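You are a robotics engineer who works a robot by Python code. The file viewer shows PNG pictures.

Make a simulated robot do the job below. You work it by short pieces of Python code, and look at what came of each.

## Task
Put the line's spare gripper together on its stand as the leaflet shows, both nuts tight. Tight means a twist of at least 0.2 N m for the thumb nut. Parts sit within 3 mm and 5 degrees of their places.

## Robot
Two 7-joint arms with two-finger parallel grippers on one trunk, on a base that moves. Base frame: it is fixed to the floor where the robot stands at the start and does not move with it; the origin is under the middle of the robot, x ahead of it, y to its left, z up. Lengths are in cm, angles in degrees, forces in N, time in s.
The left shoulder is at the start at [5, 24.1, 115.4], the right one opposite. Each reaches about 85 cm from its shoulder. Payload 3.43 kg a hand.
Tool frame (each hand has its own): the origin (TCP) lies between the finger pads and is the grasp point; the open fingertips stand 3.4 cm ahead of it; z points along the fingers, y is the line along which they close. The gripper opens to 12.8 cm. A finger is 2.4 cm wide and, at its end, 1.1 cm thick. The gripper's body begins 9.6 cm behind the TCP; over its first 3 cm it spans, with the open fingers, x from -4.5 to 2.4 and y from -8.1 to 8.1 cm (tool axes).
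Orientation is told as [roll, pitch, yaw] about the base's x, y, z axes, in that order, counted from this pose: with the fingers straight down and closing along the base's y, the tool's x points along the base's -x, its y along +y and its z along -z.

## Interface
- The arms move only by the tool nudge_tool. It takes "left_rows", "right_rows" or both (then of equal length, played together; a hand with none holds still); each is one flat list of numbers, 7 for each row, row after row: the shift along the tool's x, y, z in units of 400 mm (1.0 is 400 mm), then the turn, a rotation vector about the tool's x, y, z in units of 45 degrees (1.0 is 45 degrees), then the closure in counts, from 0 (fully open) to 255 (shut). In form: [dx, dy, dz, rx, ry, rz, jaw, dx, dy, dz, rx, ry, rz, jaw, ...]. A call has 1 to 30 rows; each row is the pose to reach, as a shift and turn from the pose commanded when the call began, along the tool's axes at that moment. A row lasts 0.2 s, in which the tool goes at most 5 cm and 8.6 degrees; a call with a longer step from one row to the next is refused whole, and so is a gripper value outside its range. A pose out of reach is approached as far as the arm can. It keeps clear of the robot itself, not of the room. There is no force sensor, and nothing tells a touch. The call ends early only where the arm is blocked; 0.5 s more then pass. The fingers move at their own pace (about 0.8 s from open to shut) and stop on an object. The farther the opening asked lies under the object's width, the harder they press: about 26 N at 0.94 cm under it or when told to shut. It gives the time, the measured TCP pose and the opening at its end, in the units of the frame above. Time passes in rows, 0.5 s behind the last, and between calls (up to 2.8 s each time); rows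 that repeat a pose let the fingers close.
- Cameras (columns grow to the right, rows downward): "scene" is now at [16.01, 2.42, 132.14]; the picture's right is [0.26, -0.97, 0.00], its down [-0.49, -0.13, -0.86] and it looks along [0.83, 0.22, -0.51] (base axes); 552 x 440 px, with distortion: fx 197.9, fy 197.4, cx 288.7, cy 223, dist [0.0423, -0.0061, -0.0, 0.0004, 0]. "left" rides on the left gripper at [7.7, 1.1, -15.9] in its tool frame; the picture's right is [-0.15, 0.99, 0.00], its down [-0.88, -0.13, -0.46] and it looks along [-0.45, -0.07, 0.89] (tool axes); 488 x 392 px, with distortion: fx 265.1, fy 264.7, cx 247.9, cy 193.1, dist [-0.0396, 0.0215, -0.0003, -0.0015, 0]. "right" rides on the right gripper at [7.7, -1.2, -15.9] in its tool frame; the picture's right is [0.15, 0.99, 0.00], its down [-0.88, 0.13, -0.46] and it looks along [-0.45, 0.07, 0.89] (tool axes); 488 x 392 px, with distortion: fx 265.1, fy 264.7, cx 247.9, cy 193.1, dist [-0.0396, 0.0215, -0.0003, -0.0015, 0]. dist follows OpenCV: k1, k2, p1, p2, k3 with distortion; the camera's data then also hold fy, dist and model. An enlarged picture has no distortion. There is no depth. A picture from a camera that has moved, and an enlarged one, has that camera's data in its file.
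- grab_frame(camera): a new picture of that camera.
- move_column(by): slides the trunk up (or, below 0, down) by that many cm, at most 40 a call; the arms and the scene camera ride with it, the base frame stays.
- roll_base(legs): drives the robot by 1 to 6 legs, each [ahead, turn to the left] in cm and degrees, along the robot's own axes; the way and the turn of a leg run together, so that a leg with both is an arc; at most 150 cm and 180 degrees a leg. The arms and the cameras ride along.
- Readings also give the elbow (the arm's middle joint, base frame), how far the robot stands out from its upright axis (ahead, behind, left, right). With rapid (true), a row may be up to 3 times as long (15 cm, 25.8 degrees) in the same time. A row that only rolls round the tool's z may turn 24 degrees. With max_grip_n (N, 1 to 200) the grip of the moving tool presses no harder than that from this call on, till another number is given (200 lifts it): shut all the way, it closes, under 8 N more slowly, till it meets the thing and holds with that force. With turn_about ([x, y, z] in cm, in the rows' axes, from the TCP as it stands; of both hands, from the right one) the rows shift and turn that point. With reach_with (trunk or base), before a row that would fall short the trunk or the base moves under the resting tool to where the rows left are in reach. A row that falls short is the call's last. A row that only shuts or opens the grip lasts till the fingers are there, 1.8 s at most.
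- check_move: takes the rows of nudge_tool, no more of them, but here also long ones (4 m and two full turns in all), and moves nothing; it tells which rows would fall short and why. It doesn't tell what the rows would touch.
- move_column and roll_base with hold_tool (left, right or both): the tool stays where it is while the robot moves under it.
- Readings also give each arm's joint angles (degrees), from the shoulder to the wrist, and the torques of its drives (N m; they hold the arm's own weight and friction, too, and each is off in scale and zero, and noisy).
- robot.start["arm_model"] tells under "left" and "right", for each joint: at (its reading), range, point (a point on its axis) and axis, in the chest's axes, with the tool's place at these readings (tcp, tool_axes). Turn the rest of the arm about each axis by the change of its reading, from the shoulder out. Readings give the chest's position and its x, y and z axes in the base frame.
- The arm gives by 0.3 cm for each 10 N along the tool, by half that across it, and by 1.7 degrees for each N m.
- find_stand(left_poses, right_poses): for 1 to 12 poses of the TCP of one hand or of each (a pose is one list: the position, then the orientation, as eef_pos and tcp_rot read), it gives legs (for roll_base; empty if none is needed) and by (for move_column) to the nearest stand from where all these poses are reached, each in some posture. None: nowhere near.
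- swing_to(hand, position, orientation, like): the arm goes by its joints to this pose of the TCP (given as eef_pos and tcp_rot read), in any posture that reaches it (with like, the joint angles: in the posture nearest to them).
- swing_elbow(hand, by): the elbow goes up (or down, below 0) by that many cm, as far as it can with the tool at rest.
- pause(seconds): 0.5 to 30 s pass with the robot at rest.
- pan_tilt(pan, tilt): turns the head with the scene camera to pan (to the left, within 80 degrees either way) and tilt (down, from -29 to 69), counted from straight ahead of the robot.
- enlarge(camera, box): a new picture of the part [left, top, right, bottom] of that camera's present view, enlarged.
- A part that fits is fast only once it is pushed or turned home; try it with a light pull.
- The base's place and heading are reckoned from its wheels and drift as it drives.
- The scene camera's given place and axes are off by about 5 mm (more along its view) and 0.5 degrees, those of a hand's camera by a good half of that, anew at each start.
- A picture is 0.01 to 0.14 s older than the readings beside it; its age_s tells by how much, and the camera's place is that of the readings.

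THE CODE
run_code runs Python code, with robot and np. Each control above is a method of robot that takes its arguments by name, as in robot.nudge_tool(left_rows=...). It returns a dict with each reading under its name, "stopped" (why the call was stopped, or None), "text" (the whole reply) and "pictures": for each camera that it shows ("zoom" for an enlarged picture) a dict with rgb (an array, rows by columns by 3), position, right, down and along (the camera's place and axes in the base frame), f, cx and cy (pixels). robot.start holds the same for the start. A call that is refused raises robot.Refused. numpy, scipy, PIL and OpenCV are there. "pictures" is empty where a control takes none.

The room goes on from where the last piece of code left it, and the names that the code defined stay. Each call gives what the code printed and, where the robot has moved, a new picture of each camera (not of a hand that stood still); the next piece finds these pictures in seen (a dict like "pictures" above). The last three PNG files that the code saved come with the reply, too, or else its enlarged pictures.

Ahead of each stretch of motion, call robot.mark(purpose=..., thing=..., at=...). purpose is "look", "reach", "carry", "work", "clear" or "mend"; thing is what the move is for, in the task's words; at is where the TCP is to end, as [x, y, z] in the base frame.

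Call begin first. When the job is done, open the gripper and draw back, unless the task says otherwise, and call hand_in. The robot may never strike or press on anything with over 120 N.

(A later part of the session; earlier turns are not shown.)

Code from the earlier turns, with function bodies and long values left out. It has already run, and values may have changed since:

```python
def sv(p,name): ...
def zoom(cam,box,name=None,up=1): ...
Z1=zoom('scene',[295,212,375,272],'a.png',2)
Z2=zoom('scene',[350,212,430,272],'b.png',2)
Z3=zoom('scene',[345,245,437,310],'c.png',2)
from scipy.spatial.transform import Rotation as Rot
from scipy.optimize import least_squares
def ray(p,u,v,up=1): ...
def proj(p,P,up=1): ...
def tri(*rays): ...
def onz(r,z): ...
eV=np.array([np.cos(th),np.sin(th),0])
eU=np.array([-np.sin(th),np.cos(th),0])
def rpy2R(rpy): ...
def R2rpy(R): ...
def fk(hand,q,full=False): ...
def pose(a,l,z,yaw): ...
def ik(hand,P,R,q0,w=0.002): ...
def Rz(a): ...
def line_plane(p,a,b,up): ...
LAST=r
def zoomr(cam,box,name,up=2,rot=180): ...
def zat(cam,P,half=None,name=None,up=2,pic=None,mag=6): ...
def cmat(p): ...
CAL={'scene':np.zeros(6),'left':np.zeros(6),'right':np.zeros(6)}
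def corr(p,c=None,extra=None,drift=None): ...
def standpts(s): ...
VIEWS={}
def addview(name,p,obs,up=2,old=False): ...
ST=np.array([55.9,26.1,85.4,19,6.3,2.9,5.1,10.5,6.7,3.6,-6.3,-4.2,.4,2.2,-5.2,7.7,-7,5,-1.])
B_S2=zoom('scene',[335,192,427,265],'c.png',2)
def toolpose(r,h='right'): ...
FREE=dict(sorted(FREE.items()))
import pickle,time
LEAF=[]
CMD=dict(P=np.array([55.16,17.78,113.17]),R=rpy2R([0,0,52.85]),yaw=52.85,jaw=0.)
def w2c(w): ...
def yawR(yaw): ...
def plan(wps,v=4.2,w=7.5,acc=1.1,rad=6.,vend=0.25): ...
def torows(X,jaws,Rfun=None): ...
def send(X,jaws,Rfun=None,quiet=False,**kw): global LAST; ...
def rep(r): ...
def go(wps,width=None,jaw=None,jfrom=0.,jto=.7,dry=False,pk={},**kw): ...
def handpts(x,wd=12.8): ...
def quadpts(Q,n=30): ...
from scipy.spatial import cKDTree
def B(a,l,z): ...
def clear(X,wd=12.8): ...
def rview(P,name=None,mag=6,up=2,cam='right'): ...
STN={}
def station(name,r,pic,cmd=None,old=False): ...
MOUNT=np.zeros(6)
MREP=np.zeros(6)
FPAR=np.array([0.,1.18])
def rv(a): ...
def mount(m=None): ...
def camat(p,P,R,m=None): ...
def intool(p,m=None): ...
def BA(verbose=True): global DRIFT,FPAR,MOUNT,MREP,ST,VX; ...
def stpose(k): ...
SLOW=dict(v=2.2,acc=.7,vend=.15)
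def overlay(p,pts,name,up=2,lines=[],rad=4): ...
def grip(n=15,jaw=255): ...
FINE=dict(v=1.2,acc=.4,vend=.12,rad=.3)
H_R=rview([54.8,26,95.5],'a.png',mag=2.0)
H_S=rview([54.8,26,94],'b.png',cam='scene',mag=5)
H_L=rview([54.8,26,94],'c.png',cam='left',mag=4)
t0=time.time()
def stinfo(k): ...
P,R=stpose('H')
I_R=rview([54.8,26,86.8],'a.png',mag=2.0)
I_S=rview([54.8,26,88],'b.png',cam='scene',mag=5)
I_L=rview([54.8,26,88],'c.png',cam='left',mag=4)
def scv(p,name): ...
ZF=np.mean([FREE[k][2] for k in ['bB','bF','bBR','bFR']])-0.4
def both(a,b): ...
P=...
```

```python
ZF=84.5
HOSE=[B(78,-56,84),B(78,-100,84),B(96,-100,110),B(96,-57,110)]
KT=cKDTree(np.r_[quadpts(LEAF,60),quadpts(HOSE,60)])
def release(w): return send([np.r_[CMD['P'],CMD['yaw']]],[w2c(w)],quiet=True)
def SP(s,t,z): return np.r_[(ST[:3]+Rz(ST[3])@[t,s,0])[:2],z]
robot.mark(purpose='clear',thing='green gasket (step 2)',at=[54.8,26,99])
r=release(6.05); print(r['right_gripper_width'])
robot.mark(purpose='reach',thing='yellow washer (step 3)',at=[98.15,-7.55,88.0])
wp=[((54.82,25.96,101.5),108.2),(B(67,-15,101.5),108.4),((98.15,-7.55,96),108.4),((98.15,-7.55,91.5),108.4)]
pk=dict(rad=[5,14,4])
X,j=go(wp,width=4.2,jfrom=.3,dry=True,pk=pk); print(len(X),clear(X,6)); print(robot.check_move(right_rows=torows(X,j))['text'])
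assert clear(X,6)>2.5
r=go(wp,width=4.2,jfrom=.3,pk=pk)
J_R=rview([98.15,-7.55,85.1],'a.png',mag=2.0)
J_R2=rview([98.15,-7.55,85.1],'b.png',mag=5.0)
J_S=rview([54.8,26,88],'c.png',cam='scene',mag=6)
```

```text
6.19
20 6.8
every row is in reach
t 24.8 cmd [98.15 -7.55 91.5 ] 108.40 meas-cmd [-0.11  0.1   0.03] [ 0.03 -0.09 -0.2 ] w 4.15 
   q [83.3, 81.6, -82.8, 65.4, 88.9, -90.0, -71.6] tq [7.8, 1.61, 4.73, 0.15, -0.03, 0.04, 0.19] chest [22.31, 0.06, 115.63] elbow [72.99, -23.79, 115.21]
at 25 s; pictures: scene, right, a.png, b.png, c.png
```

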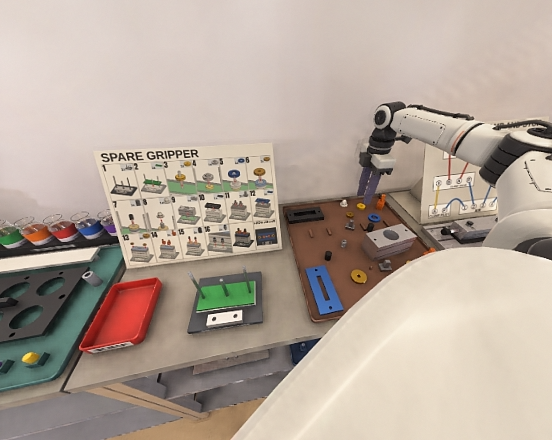

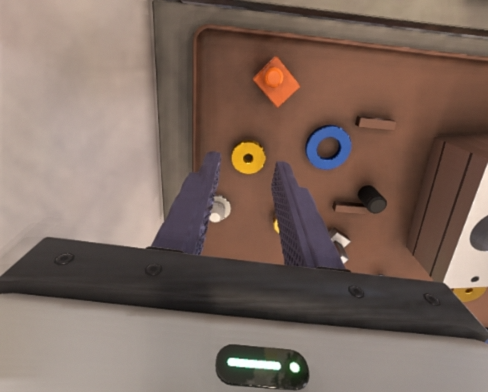

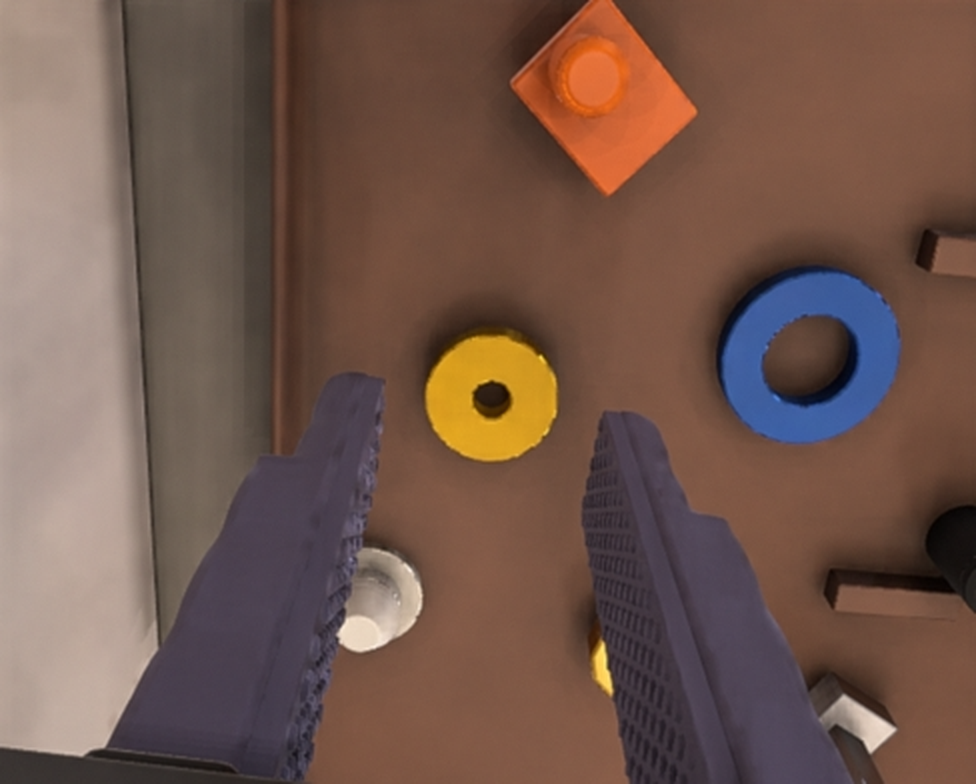

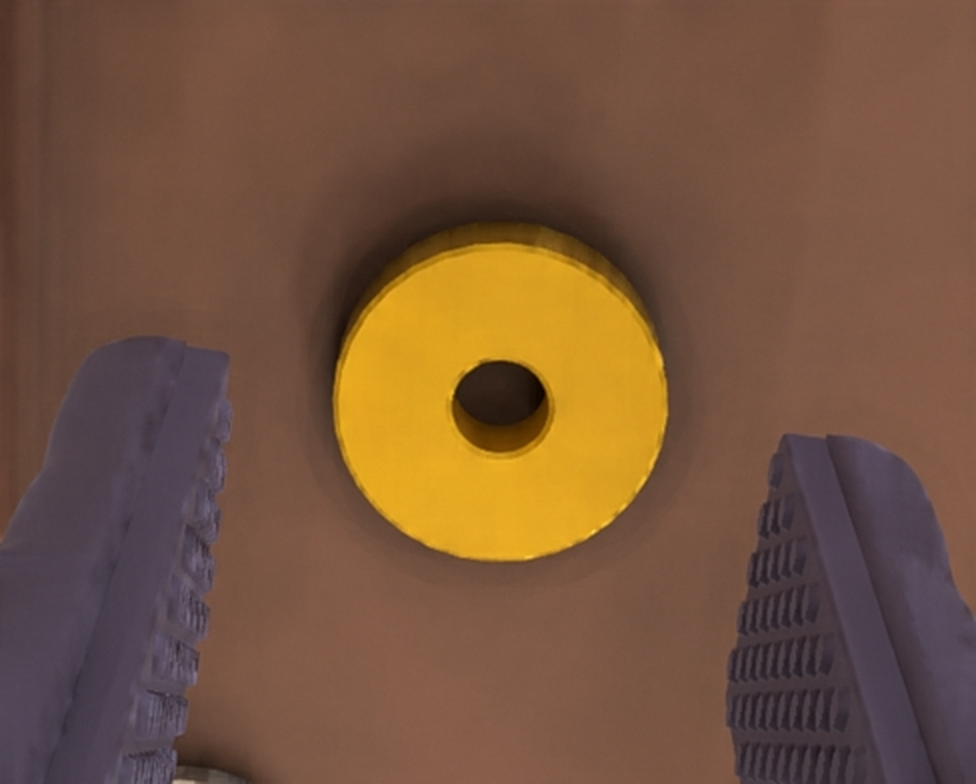

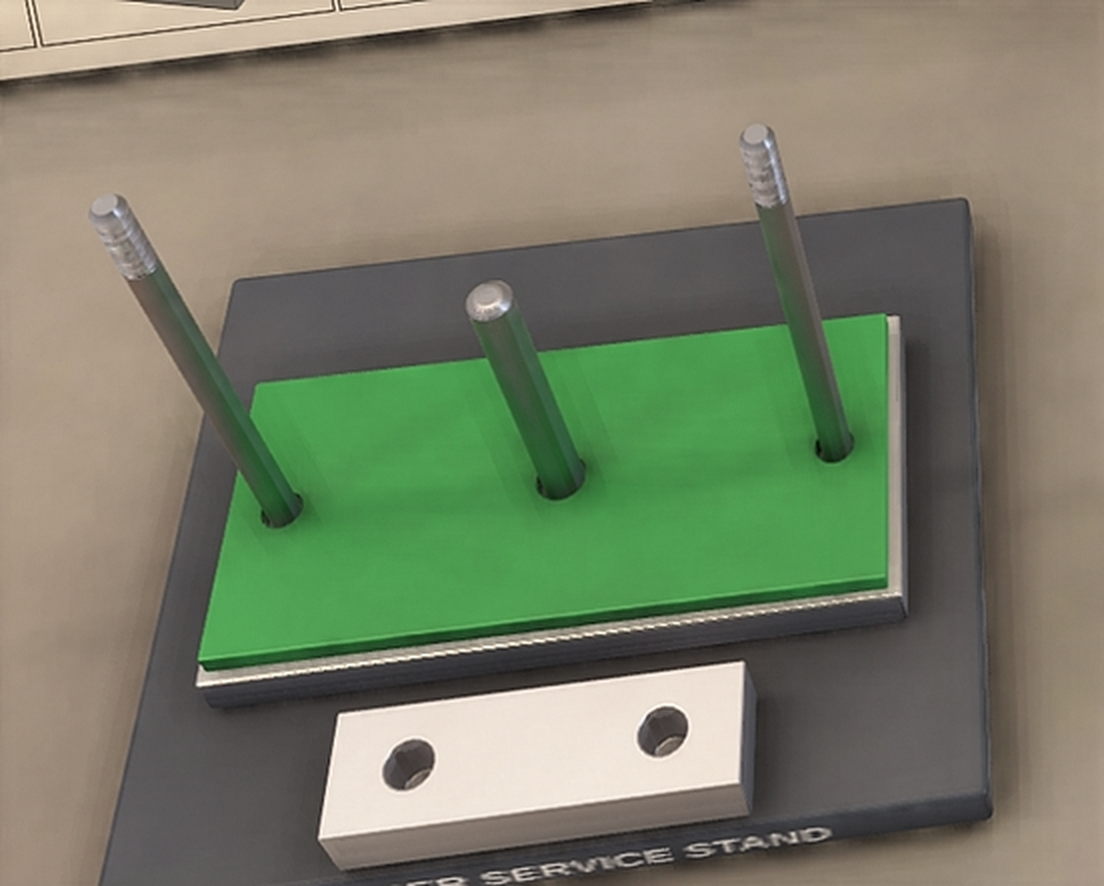

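```python
from scipy.ndimage import map_coordinates,gaussian_filter
def circ(c,r,a0=0,a1=360,n=72,ax=np.eye(3)):
    t=np.radians(np.linspace(a0,a1,n)); return np.array(c)+r*(np.outer(np.cos(t),ax[:,0])+np.outer(np.sin(t),ax[:,1]))
def edges(p,Ln,rng=5,sig=.8):
    """strongest colour edge along the normals of the projected polyline"""
    im=gaussian_filter(p['rgb'].astype(float),(sig,sig,0)); uv=proj(p,Ln); t=np.gradient(uv,axis=0); t/=np.linalg.norm(t,axis=1)[:,None]; n=np.c_[t[:,1],-t[:,0]]
    s=np.arange(-rng,rng+.01,.25); Q=uv[:,None]+n[:,None]*s[None,:,None]
    I=np.stack([map_coordinates(im[...,c],[Q[...,1],Q[...,0]],order=1,mode='nearest') for c in range(3)],-1)
    G=np.linalg.norm(gaussian_filter(np.gradient(I,axis=1),(0,2,0)),axis=2); k=G.argmax(1)
    ok=(k>0)&(k<len(s)-1)&(uv[:,0]>2)&(uv[:,1]>2)&(uv[:,0]<im.shape[1]-3)&(uv[:,1]<im.shape[0]-3)
    return uv+n*s[k][:,None],n,ok
def fitmodel(views,model,x0,sig0,rngs=(6,3,2),names=None):
    """model(x)->list (per view) of lists of polylines"""
    x=np.array(x0,float); x0=x.copy()
    for rng in rngs:
        E=[[edges(p,L,rng) for L in Ls] for p,Ls in zip(views,model(x))]
        def f(x):
            out=[(x-x0)/sig0]
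            for p,Ls,Es in zip(views,model(x),E):
                for L,(e,n,ok) in zip(Ls,Es): out.append((((proj(p,L)-e)*n).sum(1))[ok]/.7)
            return np.concatenate(out)
        r=least_squares(f,x,loss='cauchy'); x=r.x
    res=r.fun[len(x):]*.7; print('fit',np.round(x,3),'med px %.2f n %d'%(np.median(np.abs(res)),len(res)))
    if names:
        for p,Ls,nm in zip(views,model(x),names):
            if nm: overlay(p,[],nm,lines=Ls)
    return x
station('J',LAST,J_R,CMD)
addview('J_R2',J_R2,{'yel':(500,407)}); VIEWS['J_R2']['stn']='J'
addview('J_R',J_R,{'ring':(810,355),'fing1':(592,77),'cone':(359,634),'railA':(943,234),'railB':(838,585)}); VIEWS['J_R']['stn']='J'
VIEWS['J_R']['obs'].pop('railA');VIEWS['J_R']['obs'].pop('railB')
addview('B_S2',B_S2,{'yel':(322,159),'ring':(482,303),'fing1':(595,36),'cone':(123,94),'nut1':(193,257)})
FREE.update(ring=np.array([92,-11.5,85.1]),fing1=np.array([100,-14.5,89.2]),cone=np.array([98.3,-1.3,86.6]))
BA(False); stinfo('J'); print({k:FREE[k] for k in ['yel','ring','fing1','cone','nut1']})
q=camat(J_R2,*stpose('J'))
x=fitmodel([q],lambda x:[[circ([x[0],x[1],85.1],x[2],n=60),circ([x[0],x[1],85.1],x[3],n=30)]],[*FREE['yel'][:2],1.45,.43],[1,1,1,1],rngs=(4,2),names=['a.png'])
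```

```text
J true [98.03 -7.48 91.51] true-cmd [-0.12  0.07  0.01] [ 0.08 -0.14 -0.25]
{'yel': array([97.95, -7.53, 85.2 ]), 'ring': array([ 92.06, -11.6 ,  84.99]), 'fing1': array([ 99.65, -14.44,  89.47]), 'cone': array([98.34, -1.31, 86.54]), 'nut1': array([91.58, -3.3 , 85.83])}
fit [97.94 -7.51  1.5   0.43] med px 0.11 n 90
at 25 s; pictures: a.png
```

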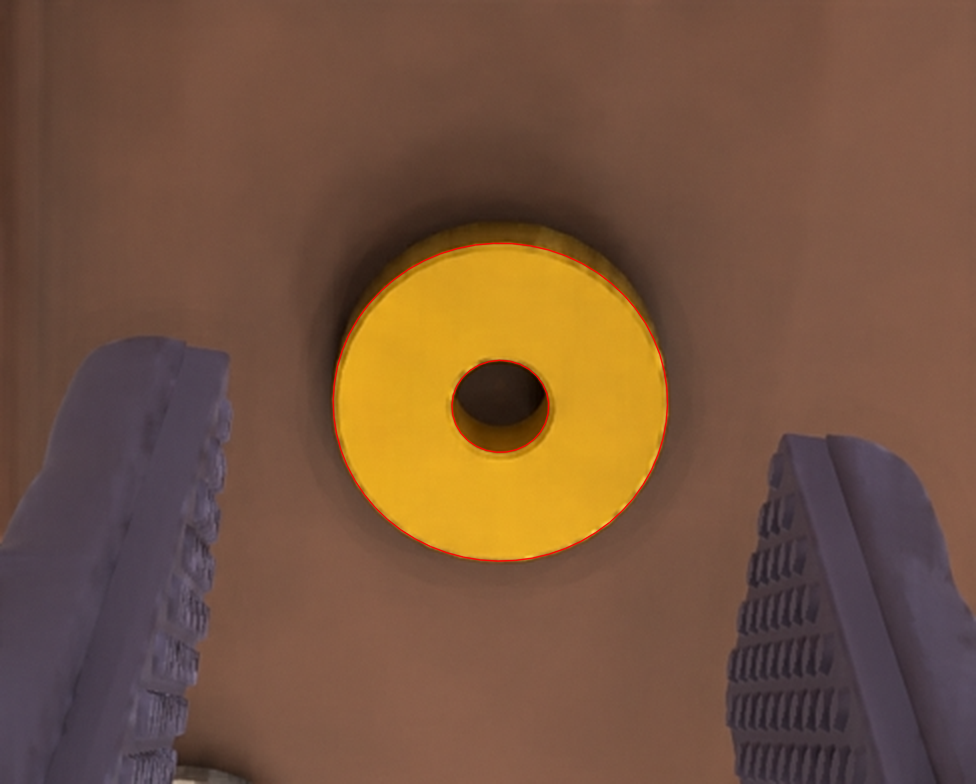

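```python
r=go([((98.04,-7.58,87.98),108.4)],pk=SLOW,quiet=True)
r=grip(12)
K_R=rview([97.95,-7.52,85.15],'a.png',mag=5.0); station('K',LAST,K_R,CMD)
assert 2.7<r['right_gripper_width']<3.2
robot.mark(purpose='carry',thing='yellow washer (step 3)',at=[54.84,26.03,90.2])
def tostand(tgt,yaw,zc=103.,lift=97.,via=None,jfrom=0,**kw):
    P=CMD['P']; wp=[((P[0],P[1],lift),CMD['yaw'])]+([(via,(CMD['yaw']+yaw)/2)] if via is not None else [])+[((tgt[0],tgt[1],zc),yaw),(tgt,yaw)]
    pk=dict(rad=[6]+([14] if via is not None else [])+[3])
    X,j=go(wp,dry=True,pk=pk); c=clear(X,6); print('rows',len(X),'leaflet clearance',c); assert c>2.5
    return go(wp,pk=pk,**kw)
r=tostand((54.87,25.93,97.3),108.4,via=B(67,-14,103.5))
def views(P,mr=4,names=('a.png','b.png','c.png'),dz=0):
    P=np.array(P,float); return rview(P,names[0],mag=mr),rview(P+[0,0,dz],names[1],cam='scene',mag=6),rview(P+[0,0,dz],names[2],cam='left',mag=5)
M_R,M_S,M_L=views([54.84,26.03,94],mr=2.6,dz=-2); station('M',LAST,M_R,CMD)
```

```text
t 27.6 cmd [98.04 -7.58 87.98] 108.40 meas-cmd [-0.13  0.11 -0.03] [ 0.03 -0.09  0.2 ] w 2.93 
   q [78.7, 81.4, -84.2, 65.4, 90.7, -84.3, -71.7] tq [7.79, 2.47, 4.9, -0.23, 0.01, 0.0, 0.11] chest [22.31, 0.06, 115.63] elbow [72.97, -23.69, 114.58]
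rows 20 leaflet clearance 6.9
t 32.1 cmd [54.87 25.93 97.3 ] 108.40 meas-cmd [0.03 0.07 0.01] [ 0.03 -0.09  0.2 ] w 2.92 
   q [94.6, 32.2, -85.9, 109.9, 95.7, -94.8, 22.5] tq [12.08, 0.36, 5.25, -0.43, 0.06, -0.04, 0.04] chest [22.48, 0.01, 115.9] elbow [72.71, 2.12, 118.13]
at 32 s; pictures: scene, right, a.png, b.png, c.png
```

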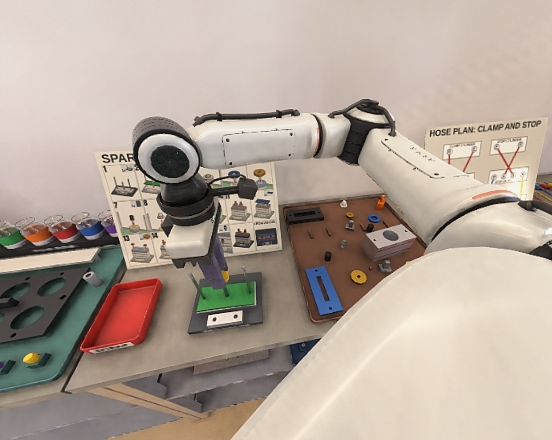

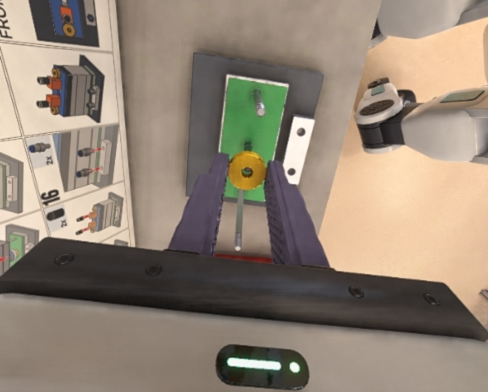

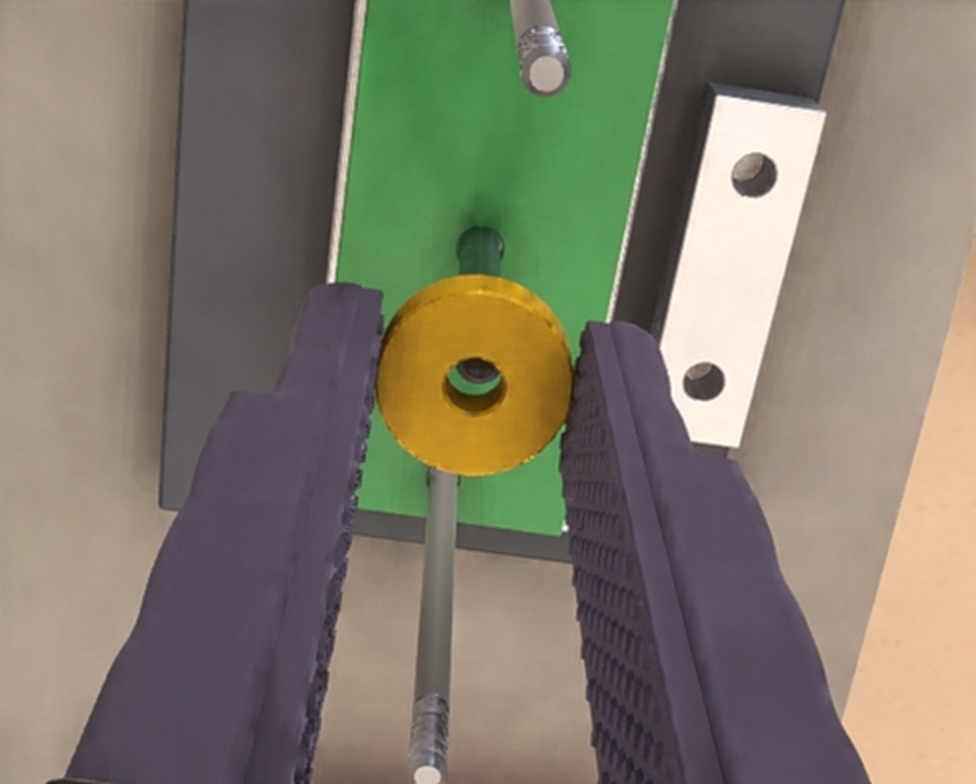

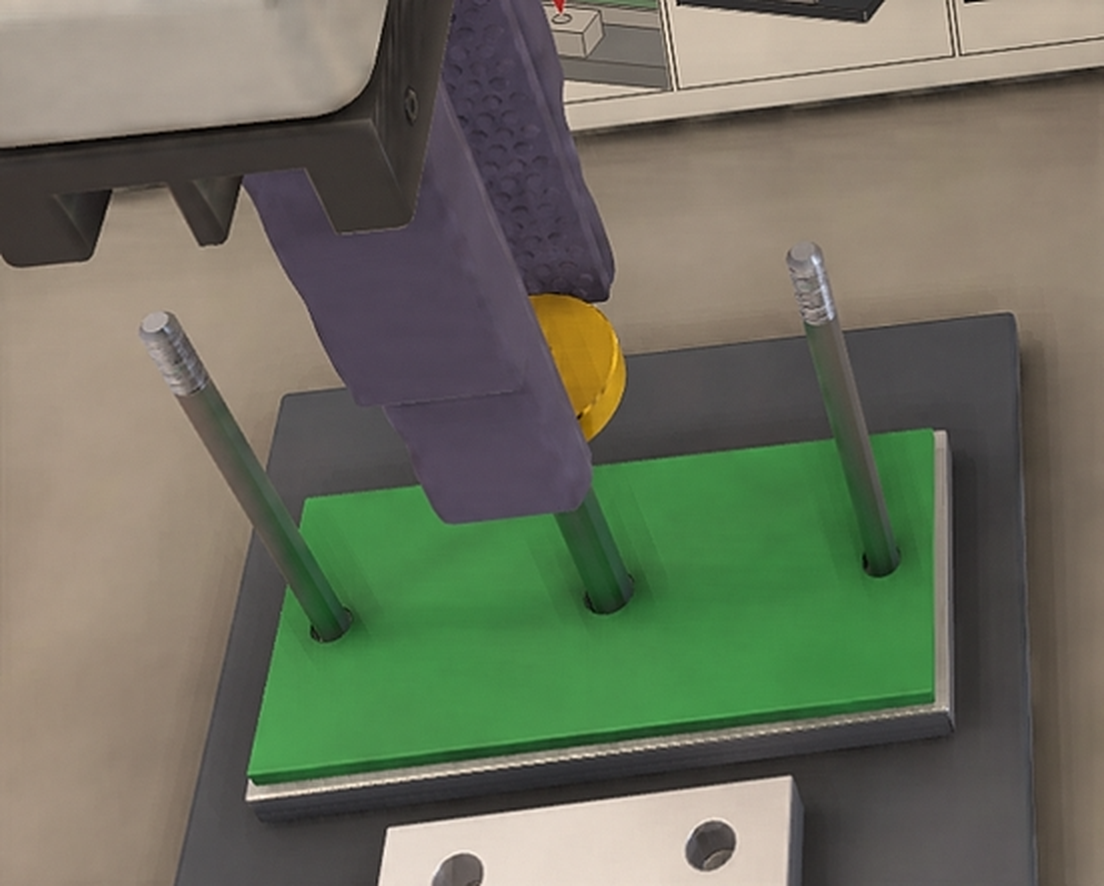

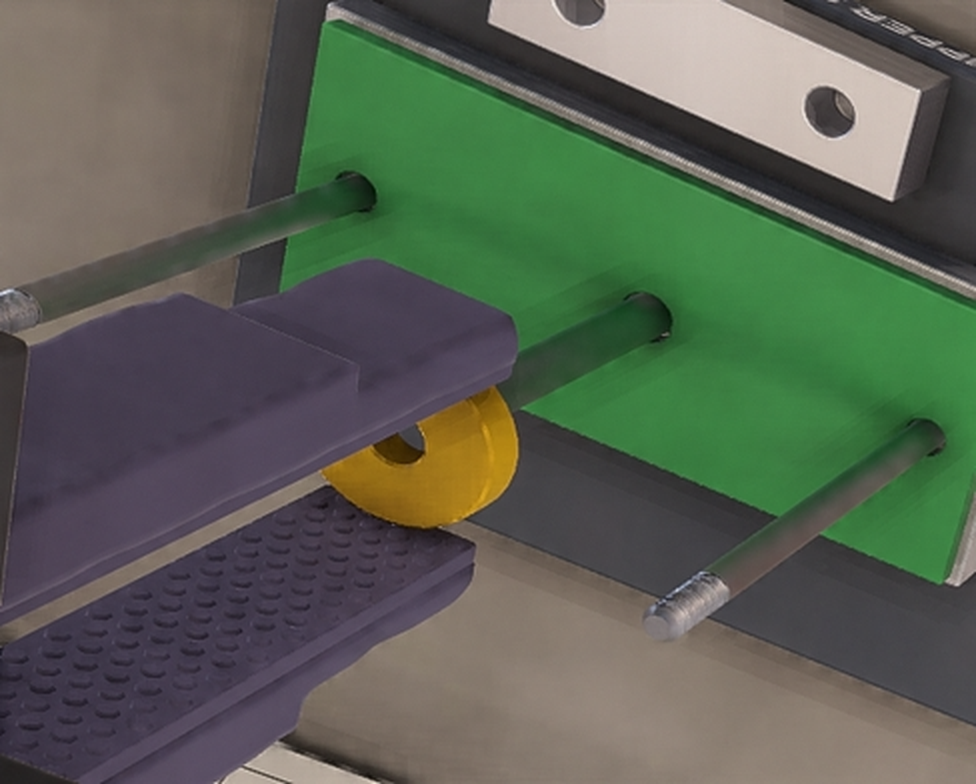

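```python
EXTRA={}
def known():
    d=standpts(ST); d.update(FREE); d.update(EXTRA); return d
def prior_pose(stn):
    S=STN[stn]; rp,rr=mount(MREP); R2=S['CM']@rr.T; R=Rot.from_matrix([S['R'],R2]).mean().as_matrix(); return .5*(S['P']+S['CP']-R@rp),R
def loc(p,obs,stn=None,up=2,more=[]):
    K=known(); ks=list(obs); X=np.array([K[k] for k in ks]).reshape(-1,3); uv=(np.array([obs[k] for k in ks],float).reshape(-1,2)+.5)/up-.5
    if stn: P0,R0_=prior_pose(stn); mk=lambda e,pp=p:camat(pp,P0+e[:3],rv(e[3:])@R0_); sg=np.array([.06]*3+[.08]*3)
    else: mk=lambda e,pp=p:corr(pp,None,e); sg=np.array([.1]*3+[.12]*3)
    def f(e):
        o=[e/sg]
        if len(ks): o.append(((proj(mk(e),X)-uv)/.5).ravel())
        for pp,ob in more: o.append(((proj(mk(e,pp),np.array([K[k] for k in ob]),up)-np.array(list(ob.values())))/up/.5).ravel())
        return np.concatenate(o)
    r=least_squares(f,np.zeros(6),loss='soft_l1',f_scale=2); e=r.x
    print(p['cam'],'loc',e,'res',np.round(r.fun[6:]*.5,1))
    if stn:
        P,R=P0+e[:3],rv(e[3:])@R0_; S=STN[stn]; S['d']=np.r_[P-S['P'],np.degrees(Rot.from_matrix(R@S['R'].T).as_rotvec())]; stinfo(stn)
    q=mk(e); q['mk']=lambda pp:mk(e,pp); return q
qR=loc(M_R,{'rodR':(545,74),'rodL':(427,775),'blkFR':(826,111),'blkBR':(716,95),'holeR':(754,174),'holeL':(704,381),'blkFL':(738,446)},'M')
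qS=loc(M_S,{'rodL':(157,322),'rodR':(802,252),'plFL':(246,785),'plBR':(947,432),'plFR':(949,706),'blkBL':(386,827),'blkBR':(791,776),'holeR':(710,845)})
qL=loc(M_L,{'rodL':(659,626),'blkBL':(893,201),'blkFL':(920,93),'holeL':(830,112),'blkBR':(488,23),'plFR':(328,4)})
def tiltax(a,b): return rv([a,b,0])
def disc_model(x):
    c=x[:3]; A=tiltax(x[5],x[6])
    return [[circ(c,x[3],n=60,ax=A),circ(c,x[4],n=30,ax=A)],[circ(c,x[3],-80,0,n=20,ax=A)],[circ(c,x[3],0,140,n=30,ax=A),circ(c,x[4],0,140,n=14,ax=A)]]
P,R=stpose('M'); c0=tri(ray(qR,475,386,2),ray(qL,397,436,2))[0]; print(c0)
x=fitmodel([qR,qS,qL],disc_model,[*c0,1.5,.43,0,0],[1,1,1,.02,.02,2,2],rngs=(4,3,2),names=['a.png','b.png','c.png'])
print('offset',x[:3]-standpts(ST)['mid'],'in tool',R.T@(x[:3]-P))
```

```text
right loc [ 0.    0.03  0.02  0.08  0.01 -0.09] res [ 0.2 -0.3 -0.1  0.  -0.2  0.4  0.3 -0.2  0.   0.3 -0.2 -0.1 -0.2  0.2]
M true [54.93 25.98 97.27] true-cmd [ 0.06  0.05 -0.03] [ 0.17 -0.1   0.04]
scene loc [ 0.06 -0.05 -0.06  0.03 -0.1  -0.12] res [-0.5 -0.2  0.6  0.1 -0.2  5.8 -0.3 -0.4 -0.5  1.4  0.7 -0.4  0.1 -0.6  0.2 -0.4]
left loc [-0.01 -0.02 -0.04  0.02  0.04 -0.01] res [-0.2  0.1 -0.3  0.1  0.4 -0.9 -0.1  0.1  0.  -0.2  0.1  0.4]
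[54.95 25.92 94.36]
fit [54.97 25.9  94.38  1.48  0.44  3.38  0.32] med px 0.31 n 133
offset [ 0.13 -0.12  1.32] in tool [ 0.09 -0.01  2.89]
at 32 s; pictures: a.png, b.png, c.png
```

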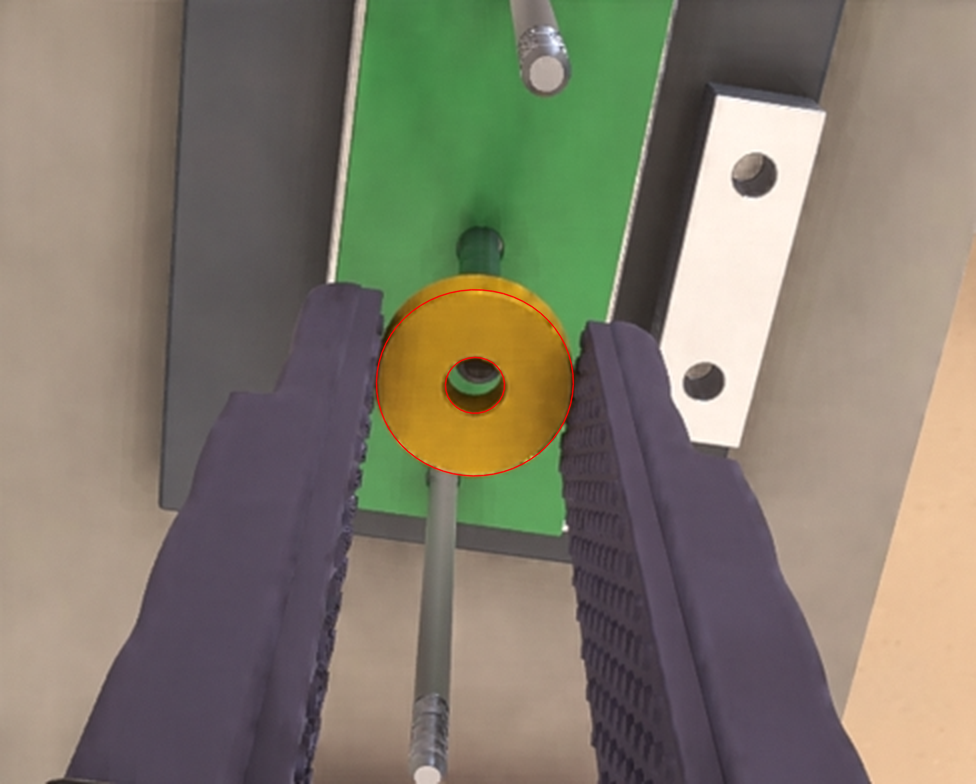

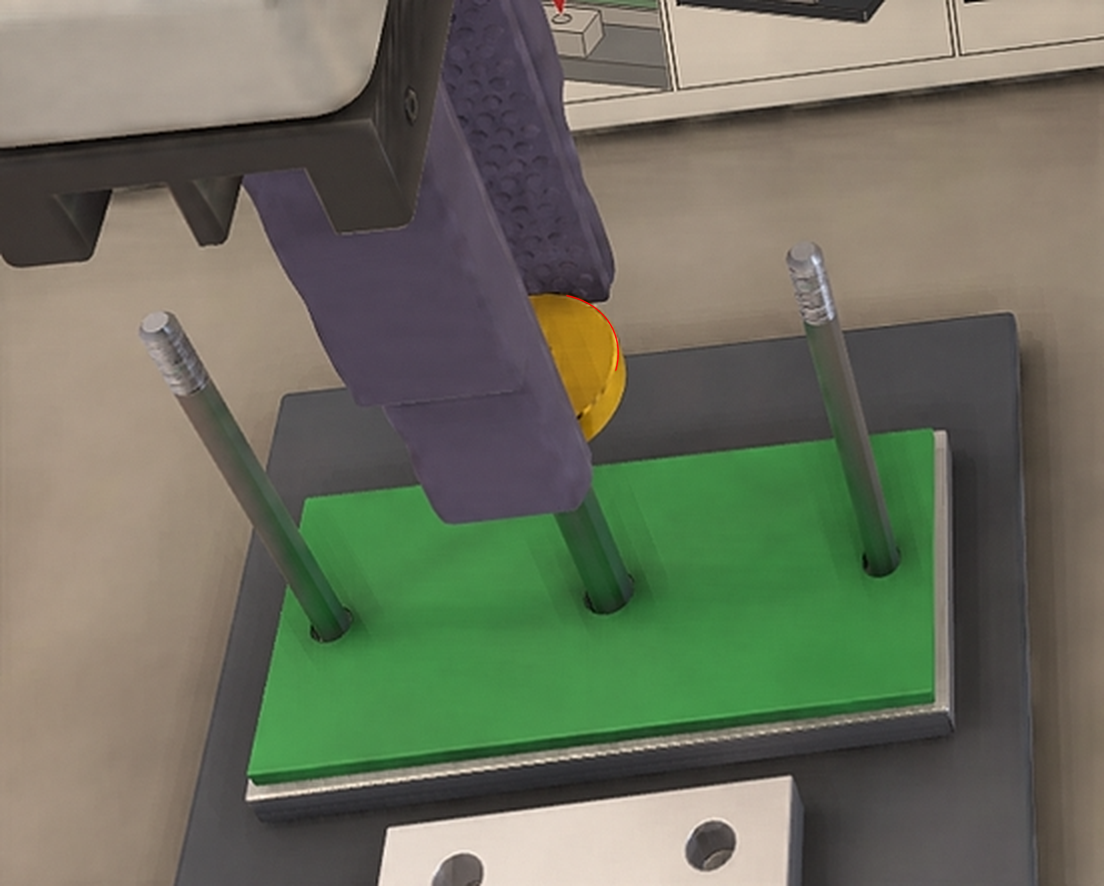

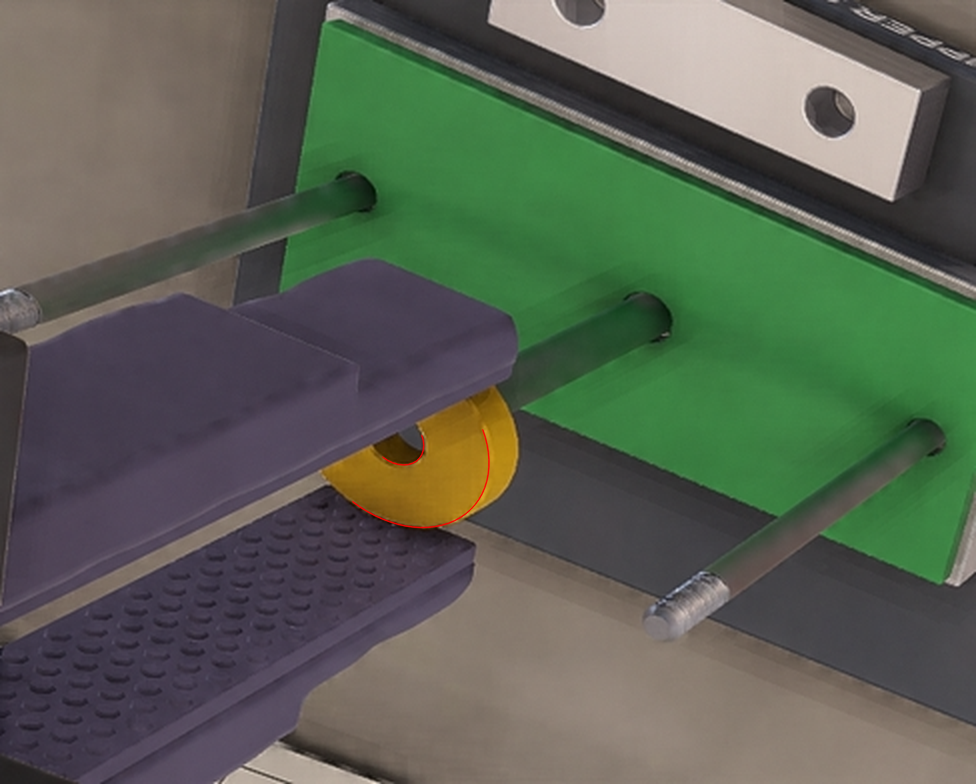

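```python
r=go([((54.76,26.05,96.9),108.4),((54.76,26.05,95.2),108.4)],pk=FINE)
N_R,N_S,N_L=views([54.84,26.03,92.5],mr=4,dz=-1,names=('a.png',None,'c.png')); station('N',LAST,N_R,CMD)
```

```text
t 33.3 cmd [54.76 26.05 95.2 ] 108.40 meas-cmd [0.01 0.15 0.  ] [ 0.03 -0.09  0.2 ] w 2.92 
   q [92.4, 32.0, -87.3, 110.2, 93.2, -93.1, 22.7] tq [12.34, 0.4, 5.23, 0.14, -0.01, 0.02, 0.13] chest [22.48, 0.01, 115.9] elbow [72.95, 2.37, 116.98]
at 33 s; pictures: scene, right, a.png, c.png
```

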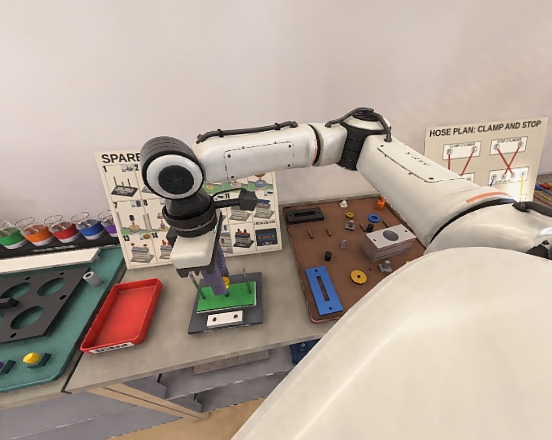

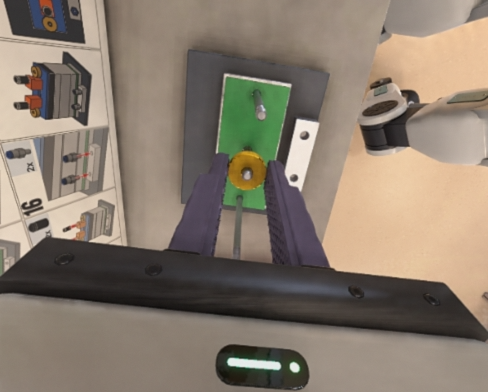

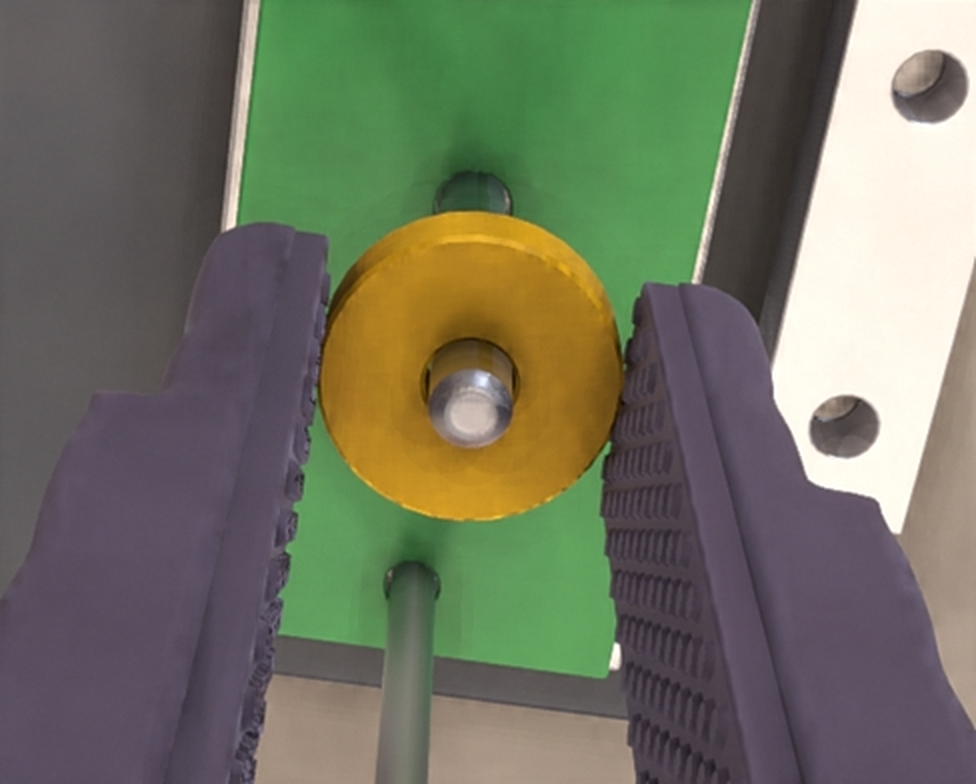

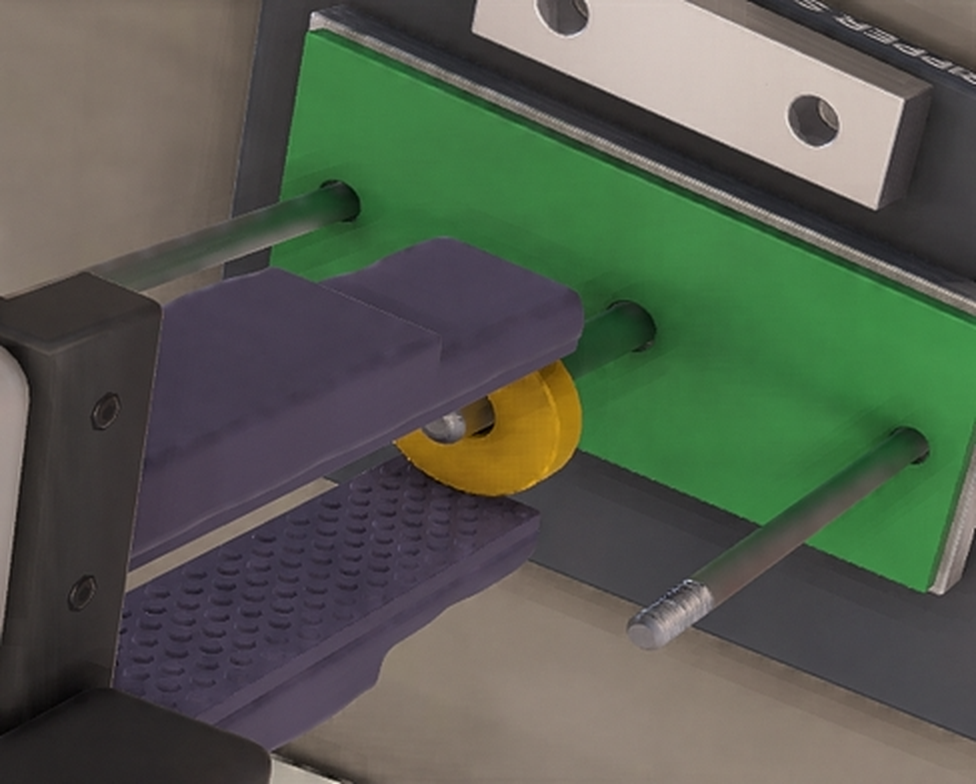

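```python
r=go([((54.77,26.0,90.13),108.4)],pk=dict(v=1.5,acc=.4,vend=.12))
O_R=rview([54.84,26.03,87.3],'a.png',mag=3); station('O',LAST,O_R,CMD)
qZ3=scv(Z3,'Z1'); qZ2=scv(Z2,'Z1'); qZ1=scv(Z1,'Z1')
def BC(P): return np.array([P@eV,P@eU,P[2]])
for k,(q,uv,h) in {'piston':(qZ3,(511,436),1.35),'pistonrim':(qZ3,(503,464),.7),'fit1':(qZ3,(742,403),3.3),'h1a':(qZ3,(692,525),0),'h1b':(qZ3,(762,520),0),'h1c':(qZ3,(648,470),0),'s2a':(qZ3,(349,365),0),'s2b':(qZ3,(457,366),0),'s2c':(qZ3,(328,312),0),'nut2':(qZ3,(660,308),1.3),'peg':(qZ3,(253,338),0),'gold':(qZ3,(126,377),.6),'rim':(qZ3,(500,635),.8),'fing2':(qZ3,(864,163),5),'h2c':(qZ3,(870,455),0)}.items():
    P=onz(ray(q,*uv,2),ZF+h); print(k,P,BC(P))
```

```text
t 34.9 cmd [54.77 26.   90.13] 108.40 meas-cmd [-0.11  0.14  0.41] [ 0.06 -0.19  0.2 ] w 2.92 
   q [87.4, 32.1, -90.4, 110.5, 87.1, -89.2, 22.7] tq [9.1, 0.07, 3.43, 0.08, -0.07, 0.38, 0.04] chest [22.44, -0.04, 115.92] elbow [72.87, 2.0, 114.78]
piston [ 66.65 -13.94  85.85] [ 58.49 -34.88  85.85]
pistonrim [ 66.3  -13.86  85.2 ] [ 58.17 -34.69  85.2 ]
fit1 [ 67.22 -18.81  87.8 ] [ 57.44 -39.67  87.8 ]
h1a [ 66.19 -18.38  84.5 ] [ 56.6  -38.93  84.5 ]
h1b [ 66.85 -20.08  84.5 ] [ 56.67 -40.75  84.5 ]
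h1c [ 67.86 -17.64  84.5 ] [ 58.43 -38.77  84.5 ]
s2a [ 69.71 -10.57  84.5 ] [ 62.48 -32.69  84.5 ]
s2b [ 70.48 -13.35  84.5 ] [ 62.29 -35.56  84.5 ]
s2c [ 71.71 -10.15  84.5 ] [ 64.5  -32.95  84.5 ]
nut2 [ 72.79 -18.37  85.8 ] [ 62.85 -41.07  85.8 ]
peg [70.08 -8.13 84.5 ] [ 63.61 -30.5   84.5 ]
gold [66.94 -4.72 85.1 ] [ 61.75 -26.26  85.1 ]
rim [ 60.47 -13.11  85.3 ] [ 52.91 -32.08  85.3 ]
fing2 [ 75.72 -22.87  89.5 ] [ 64.15 -46.27  89.5 ]
h2c [ 70.  -23.2  84.5] [ 58.63 -44.73  84.5 ]
at 35 s; pictures: scene, right, a.png
```

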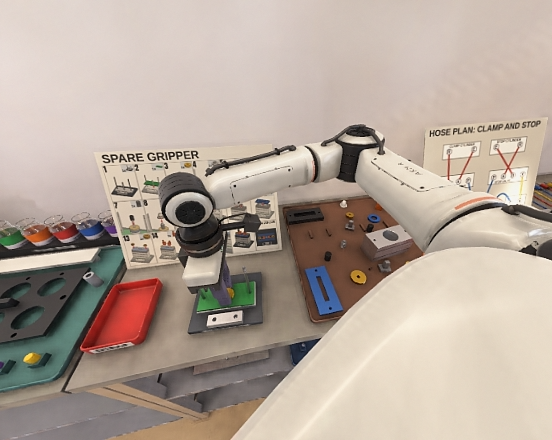

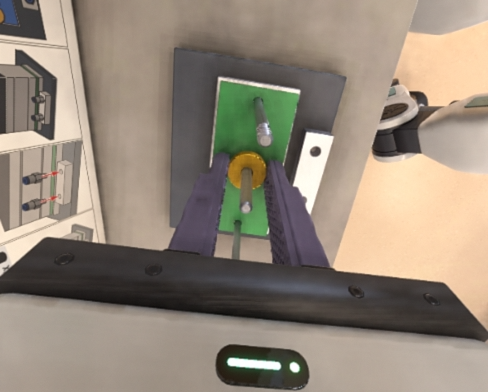

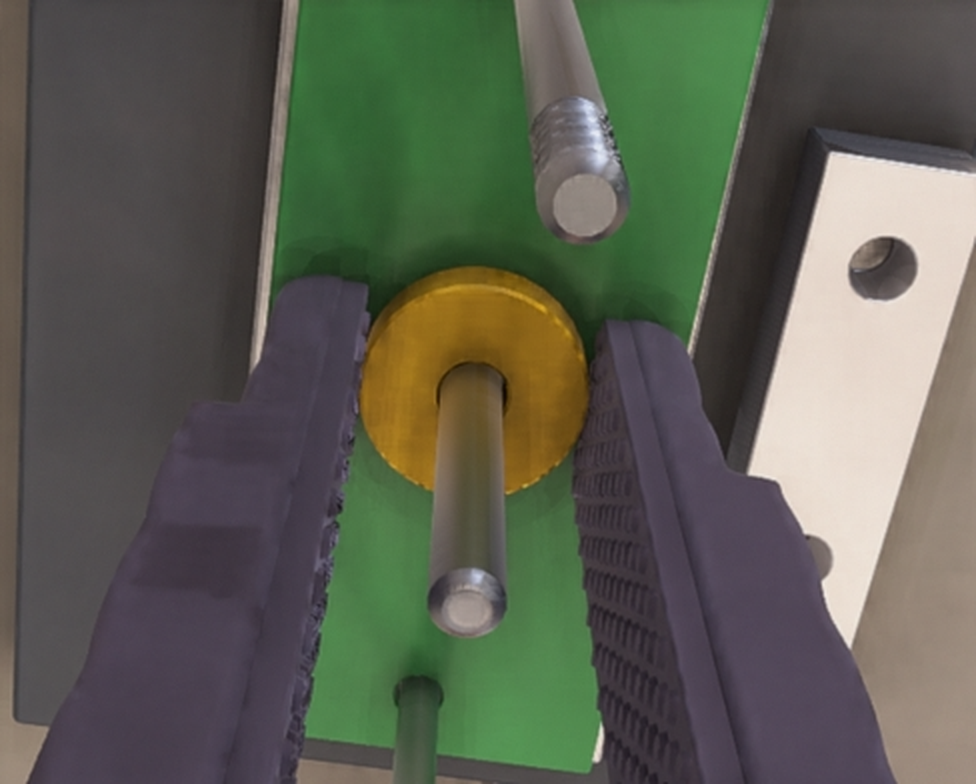

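```python
qR=loc(O_R,{'rodR':(584,205),'mid':(467,607),'blkBR':(829,152),'holeR':(883,268)},'O')
O_L=rview([54.84,26.03,87.3],'c.png',cam='left',mag=6)
O_S=rview([54.84,26.03,87.3],'b.png',cam='scene',mag=6)
P,R=stpose('O')
x=fitmodel([qR],lambda x:[[circ(x[:3],1.48,n=60,ax=tiltax(x[3],x[4]))]],[*(P+R@[.09,0,2.89]),0,0],[.3,.3,.3,3,3],rngs=(5,3,2),names=['a.png']); print(R.T@(x[:3]-P))
```

```text
right loc [-0.01 -0.   -0.05  0.05 -0.03 -0.04] res [ 0.1 -0.  -0.  -0.1  0.  -0.  -0.3  0.2]
O true [54.76 26.07 90.5 ] true-cmd [-0.01  0.07  0.37] [ 0.14 -0.22  0.11]
fit [54.82 25.98 87.67  3.03  0.11] med px 0.23 n 49
[ 0.11 -0.01  2.83]
at 35 s; pictures: c.png, b.png, a.png
```

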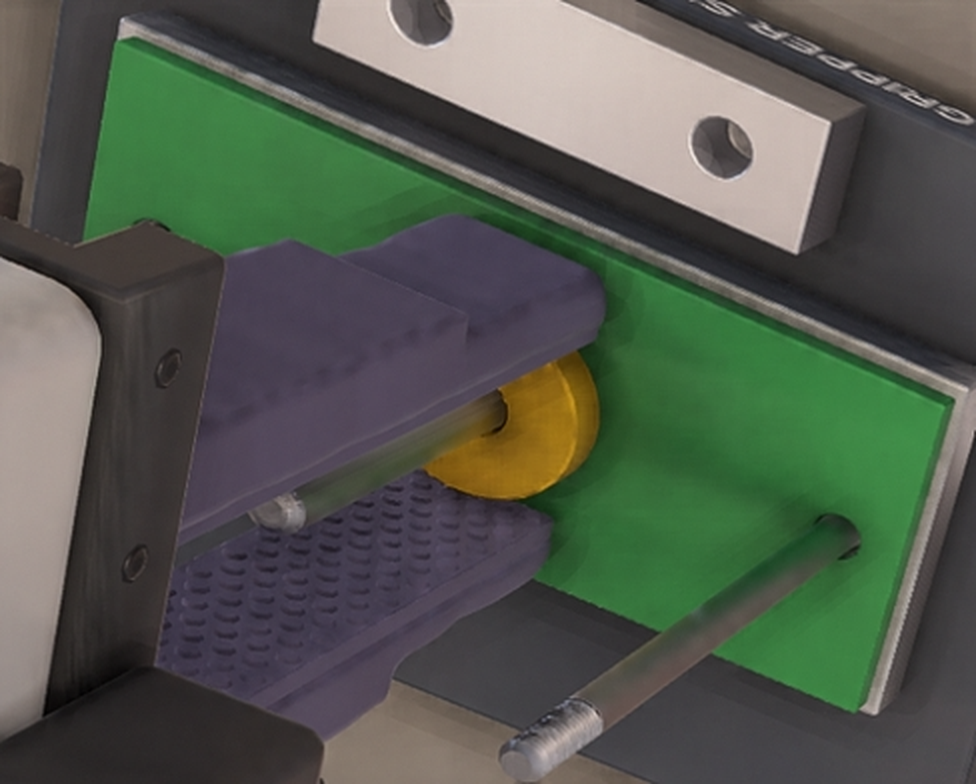

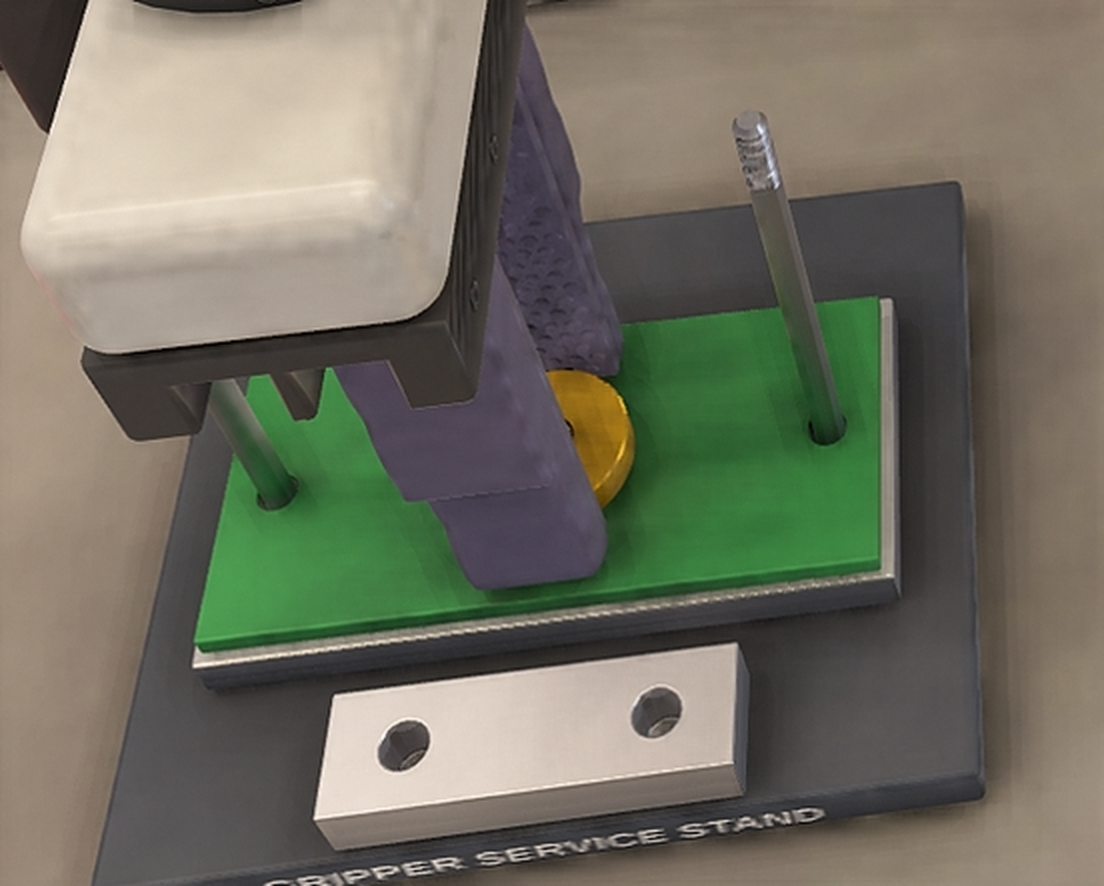

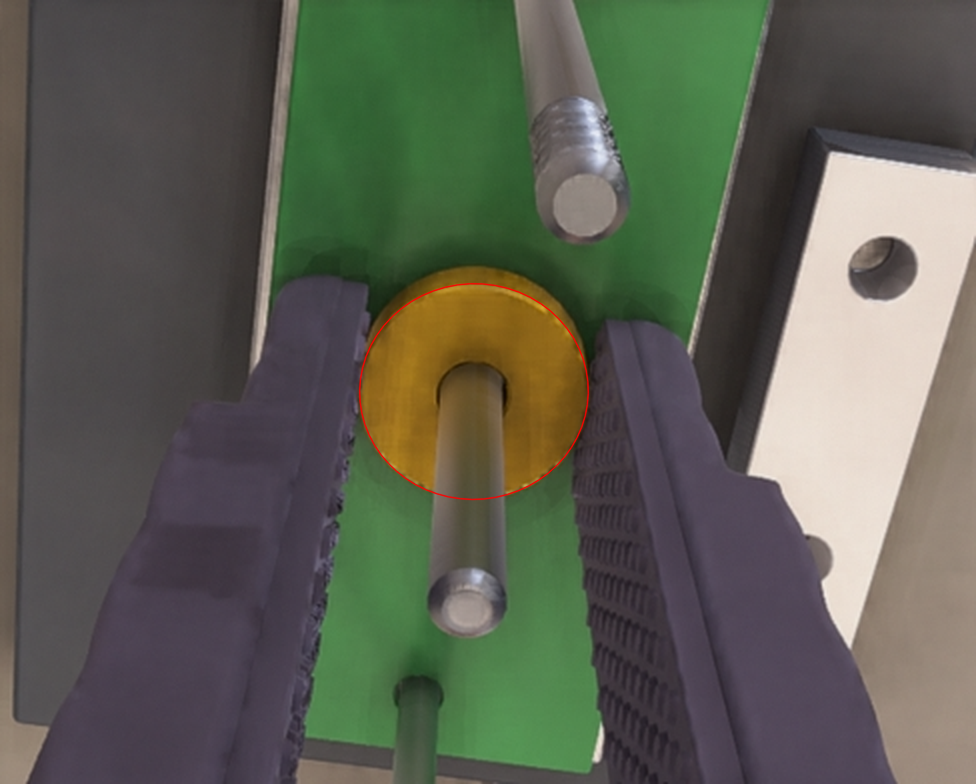

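```python
r=go([((54.79,26.06,89.95),108.4)],pk=FINE)
O_R=rview([54.84,26.03,87.3],None,mag=3); station('O',LAST,O_R,CMD)
P,R=prior_pose('O'); qR=camat(O_R,P,R)
x=fitmodel([qR],lambda x:[[circ(x[:3],1.48,n=60,ax=tiltax(x[3],x[4]))]],[*(P+R@[.09,0,2.85]),0,0],[.3,.3,.3,3,3],rngs=(5,3,2),names=['a.png']); print(P,R.T@(x[:3]-P))
```

```text
t 35.3 cmd [54.79 26.06 89.95] 108.40 meas-cmd [-0.13  0.08  0.58] [ 0.16 -0.16  0.2 ] w 2.92 
   q [87.4, 32.1, -90.3, 110.4, 87.1, -89.2, 22.7] tq [8.25, -0.43, 2.68, -0.24, -0.3, 0.44, 0.13] chest [22.34, -0.17, 115.99] elbow [72.87, 2.0, 114.78]
fit [54.83 25.99 87.71  3.23  0.7 ] med px 0.19 n 49
[54.77 26.08 90.54] [ 0.11 -0.01  2.83]
at 35 s; pictures: scene, a.png
```

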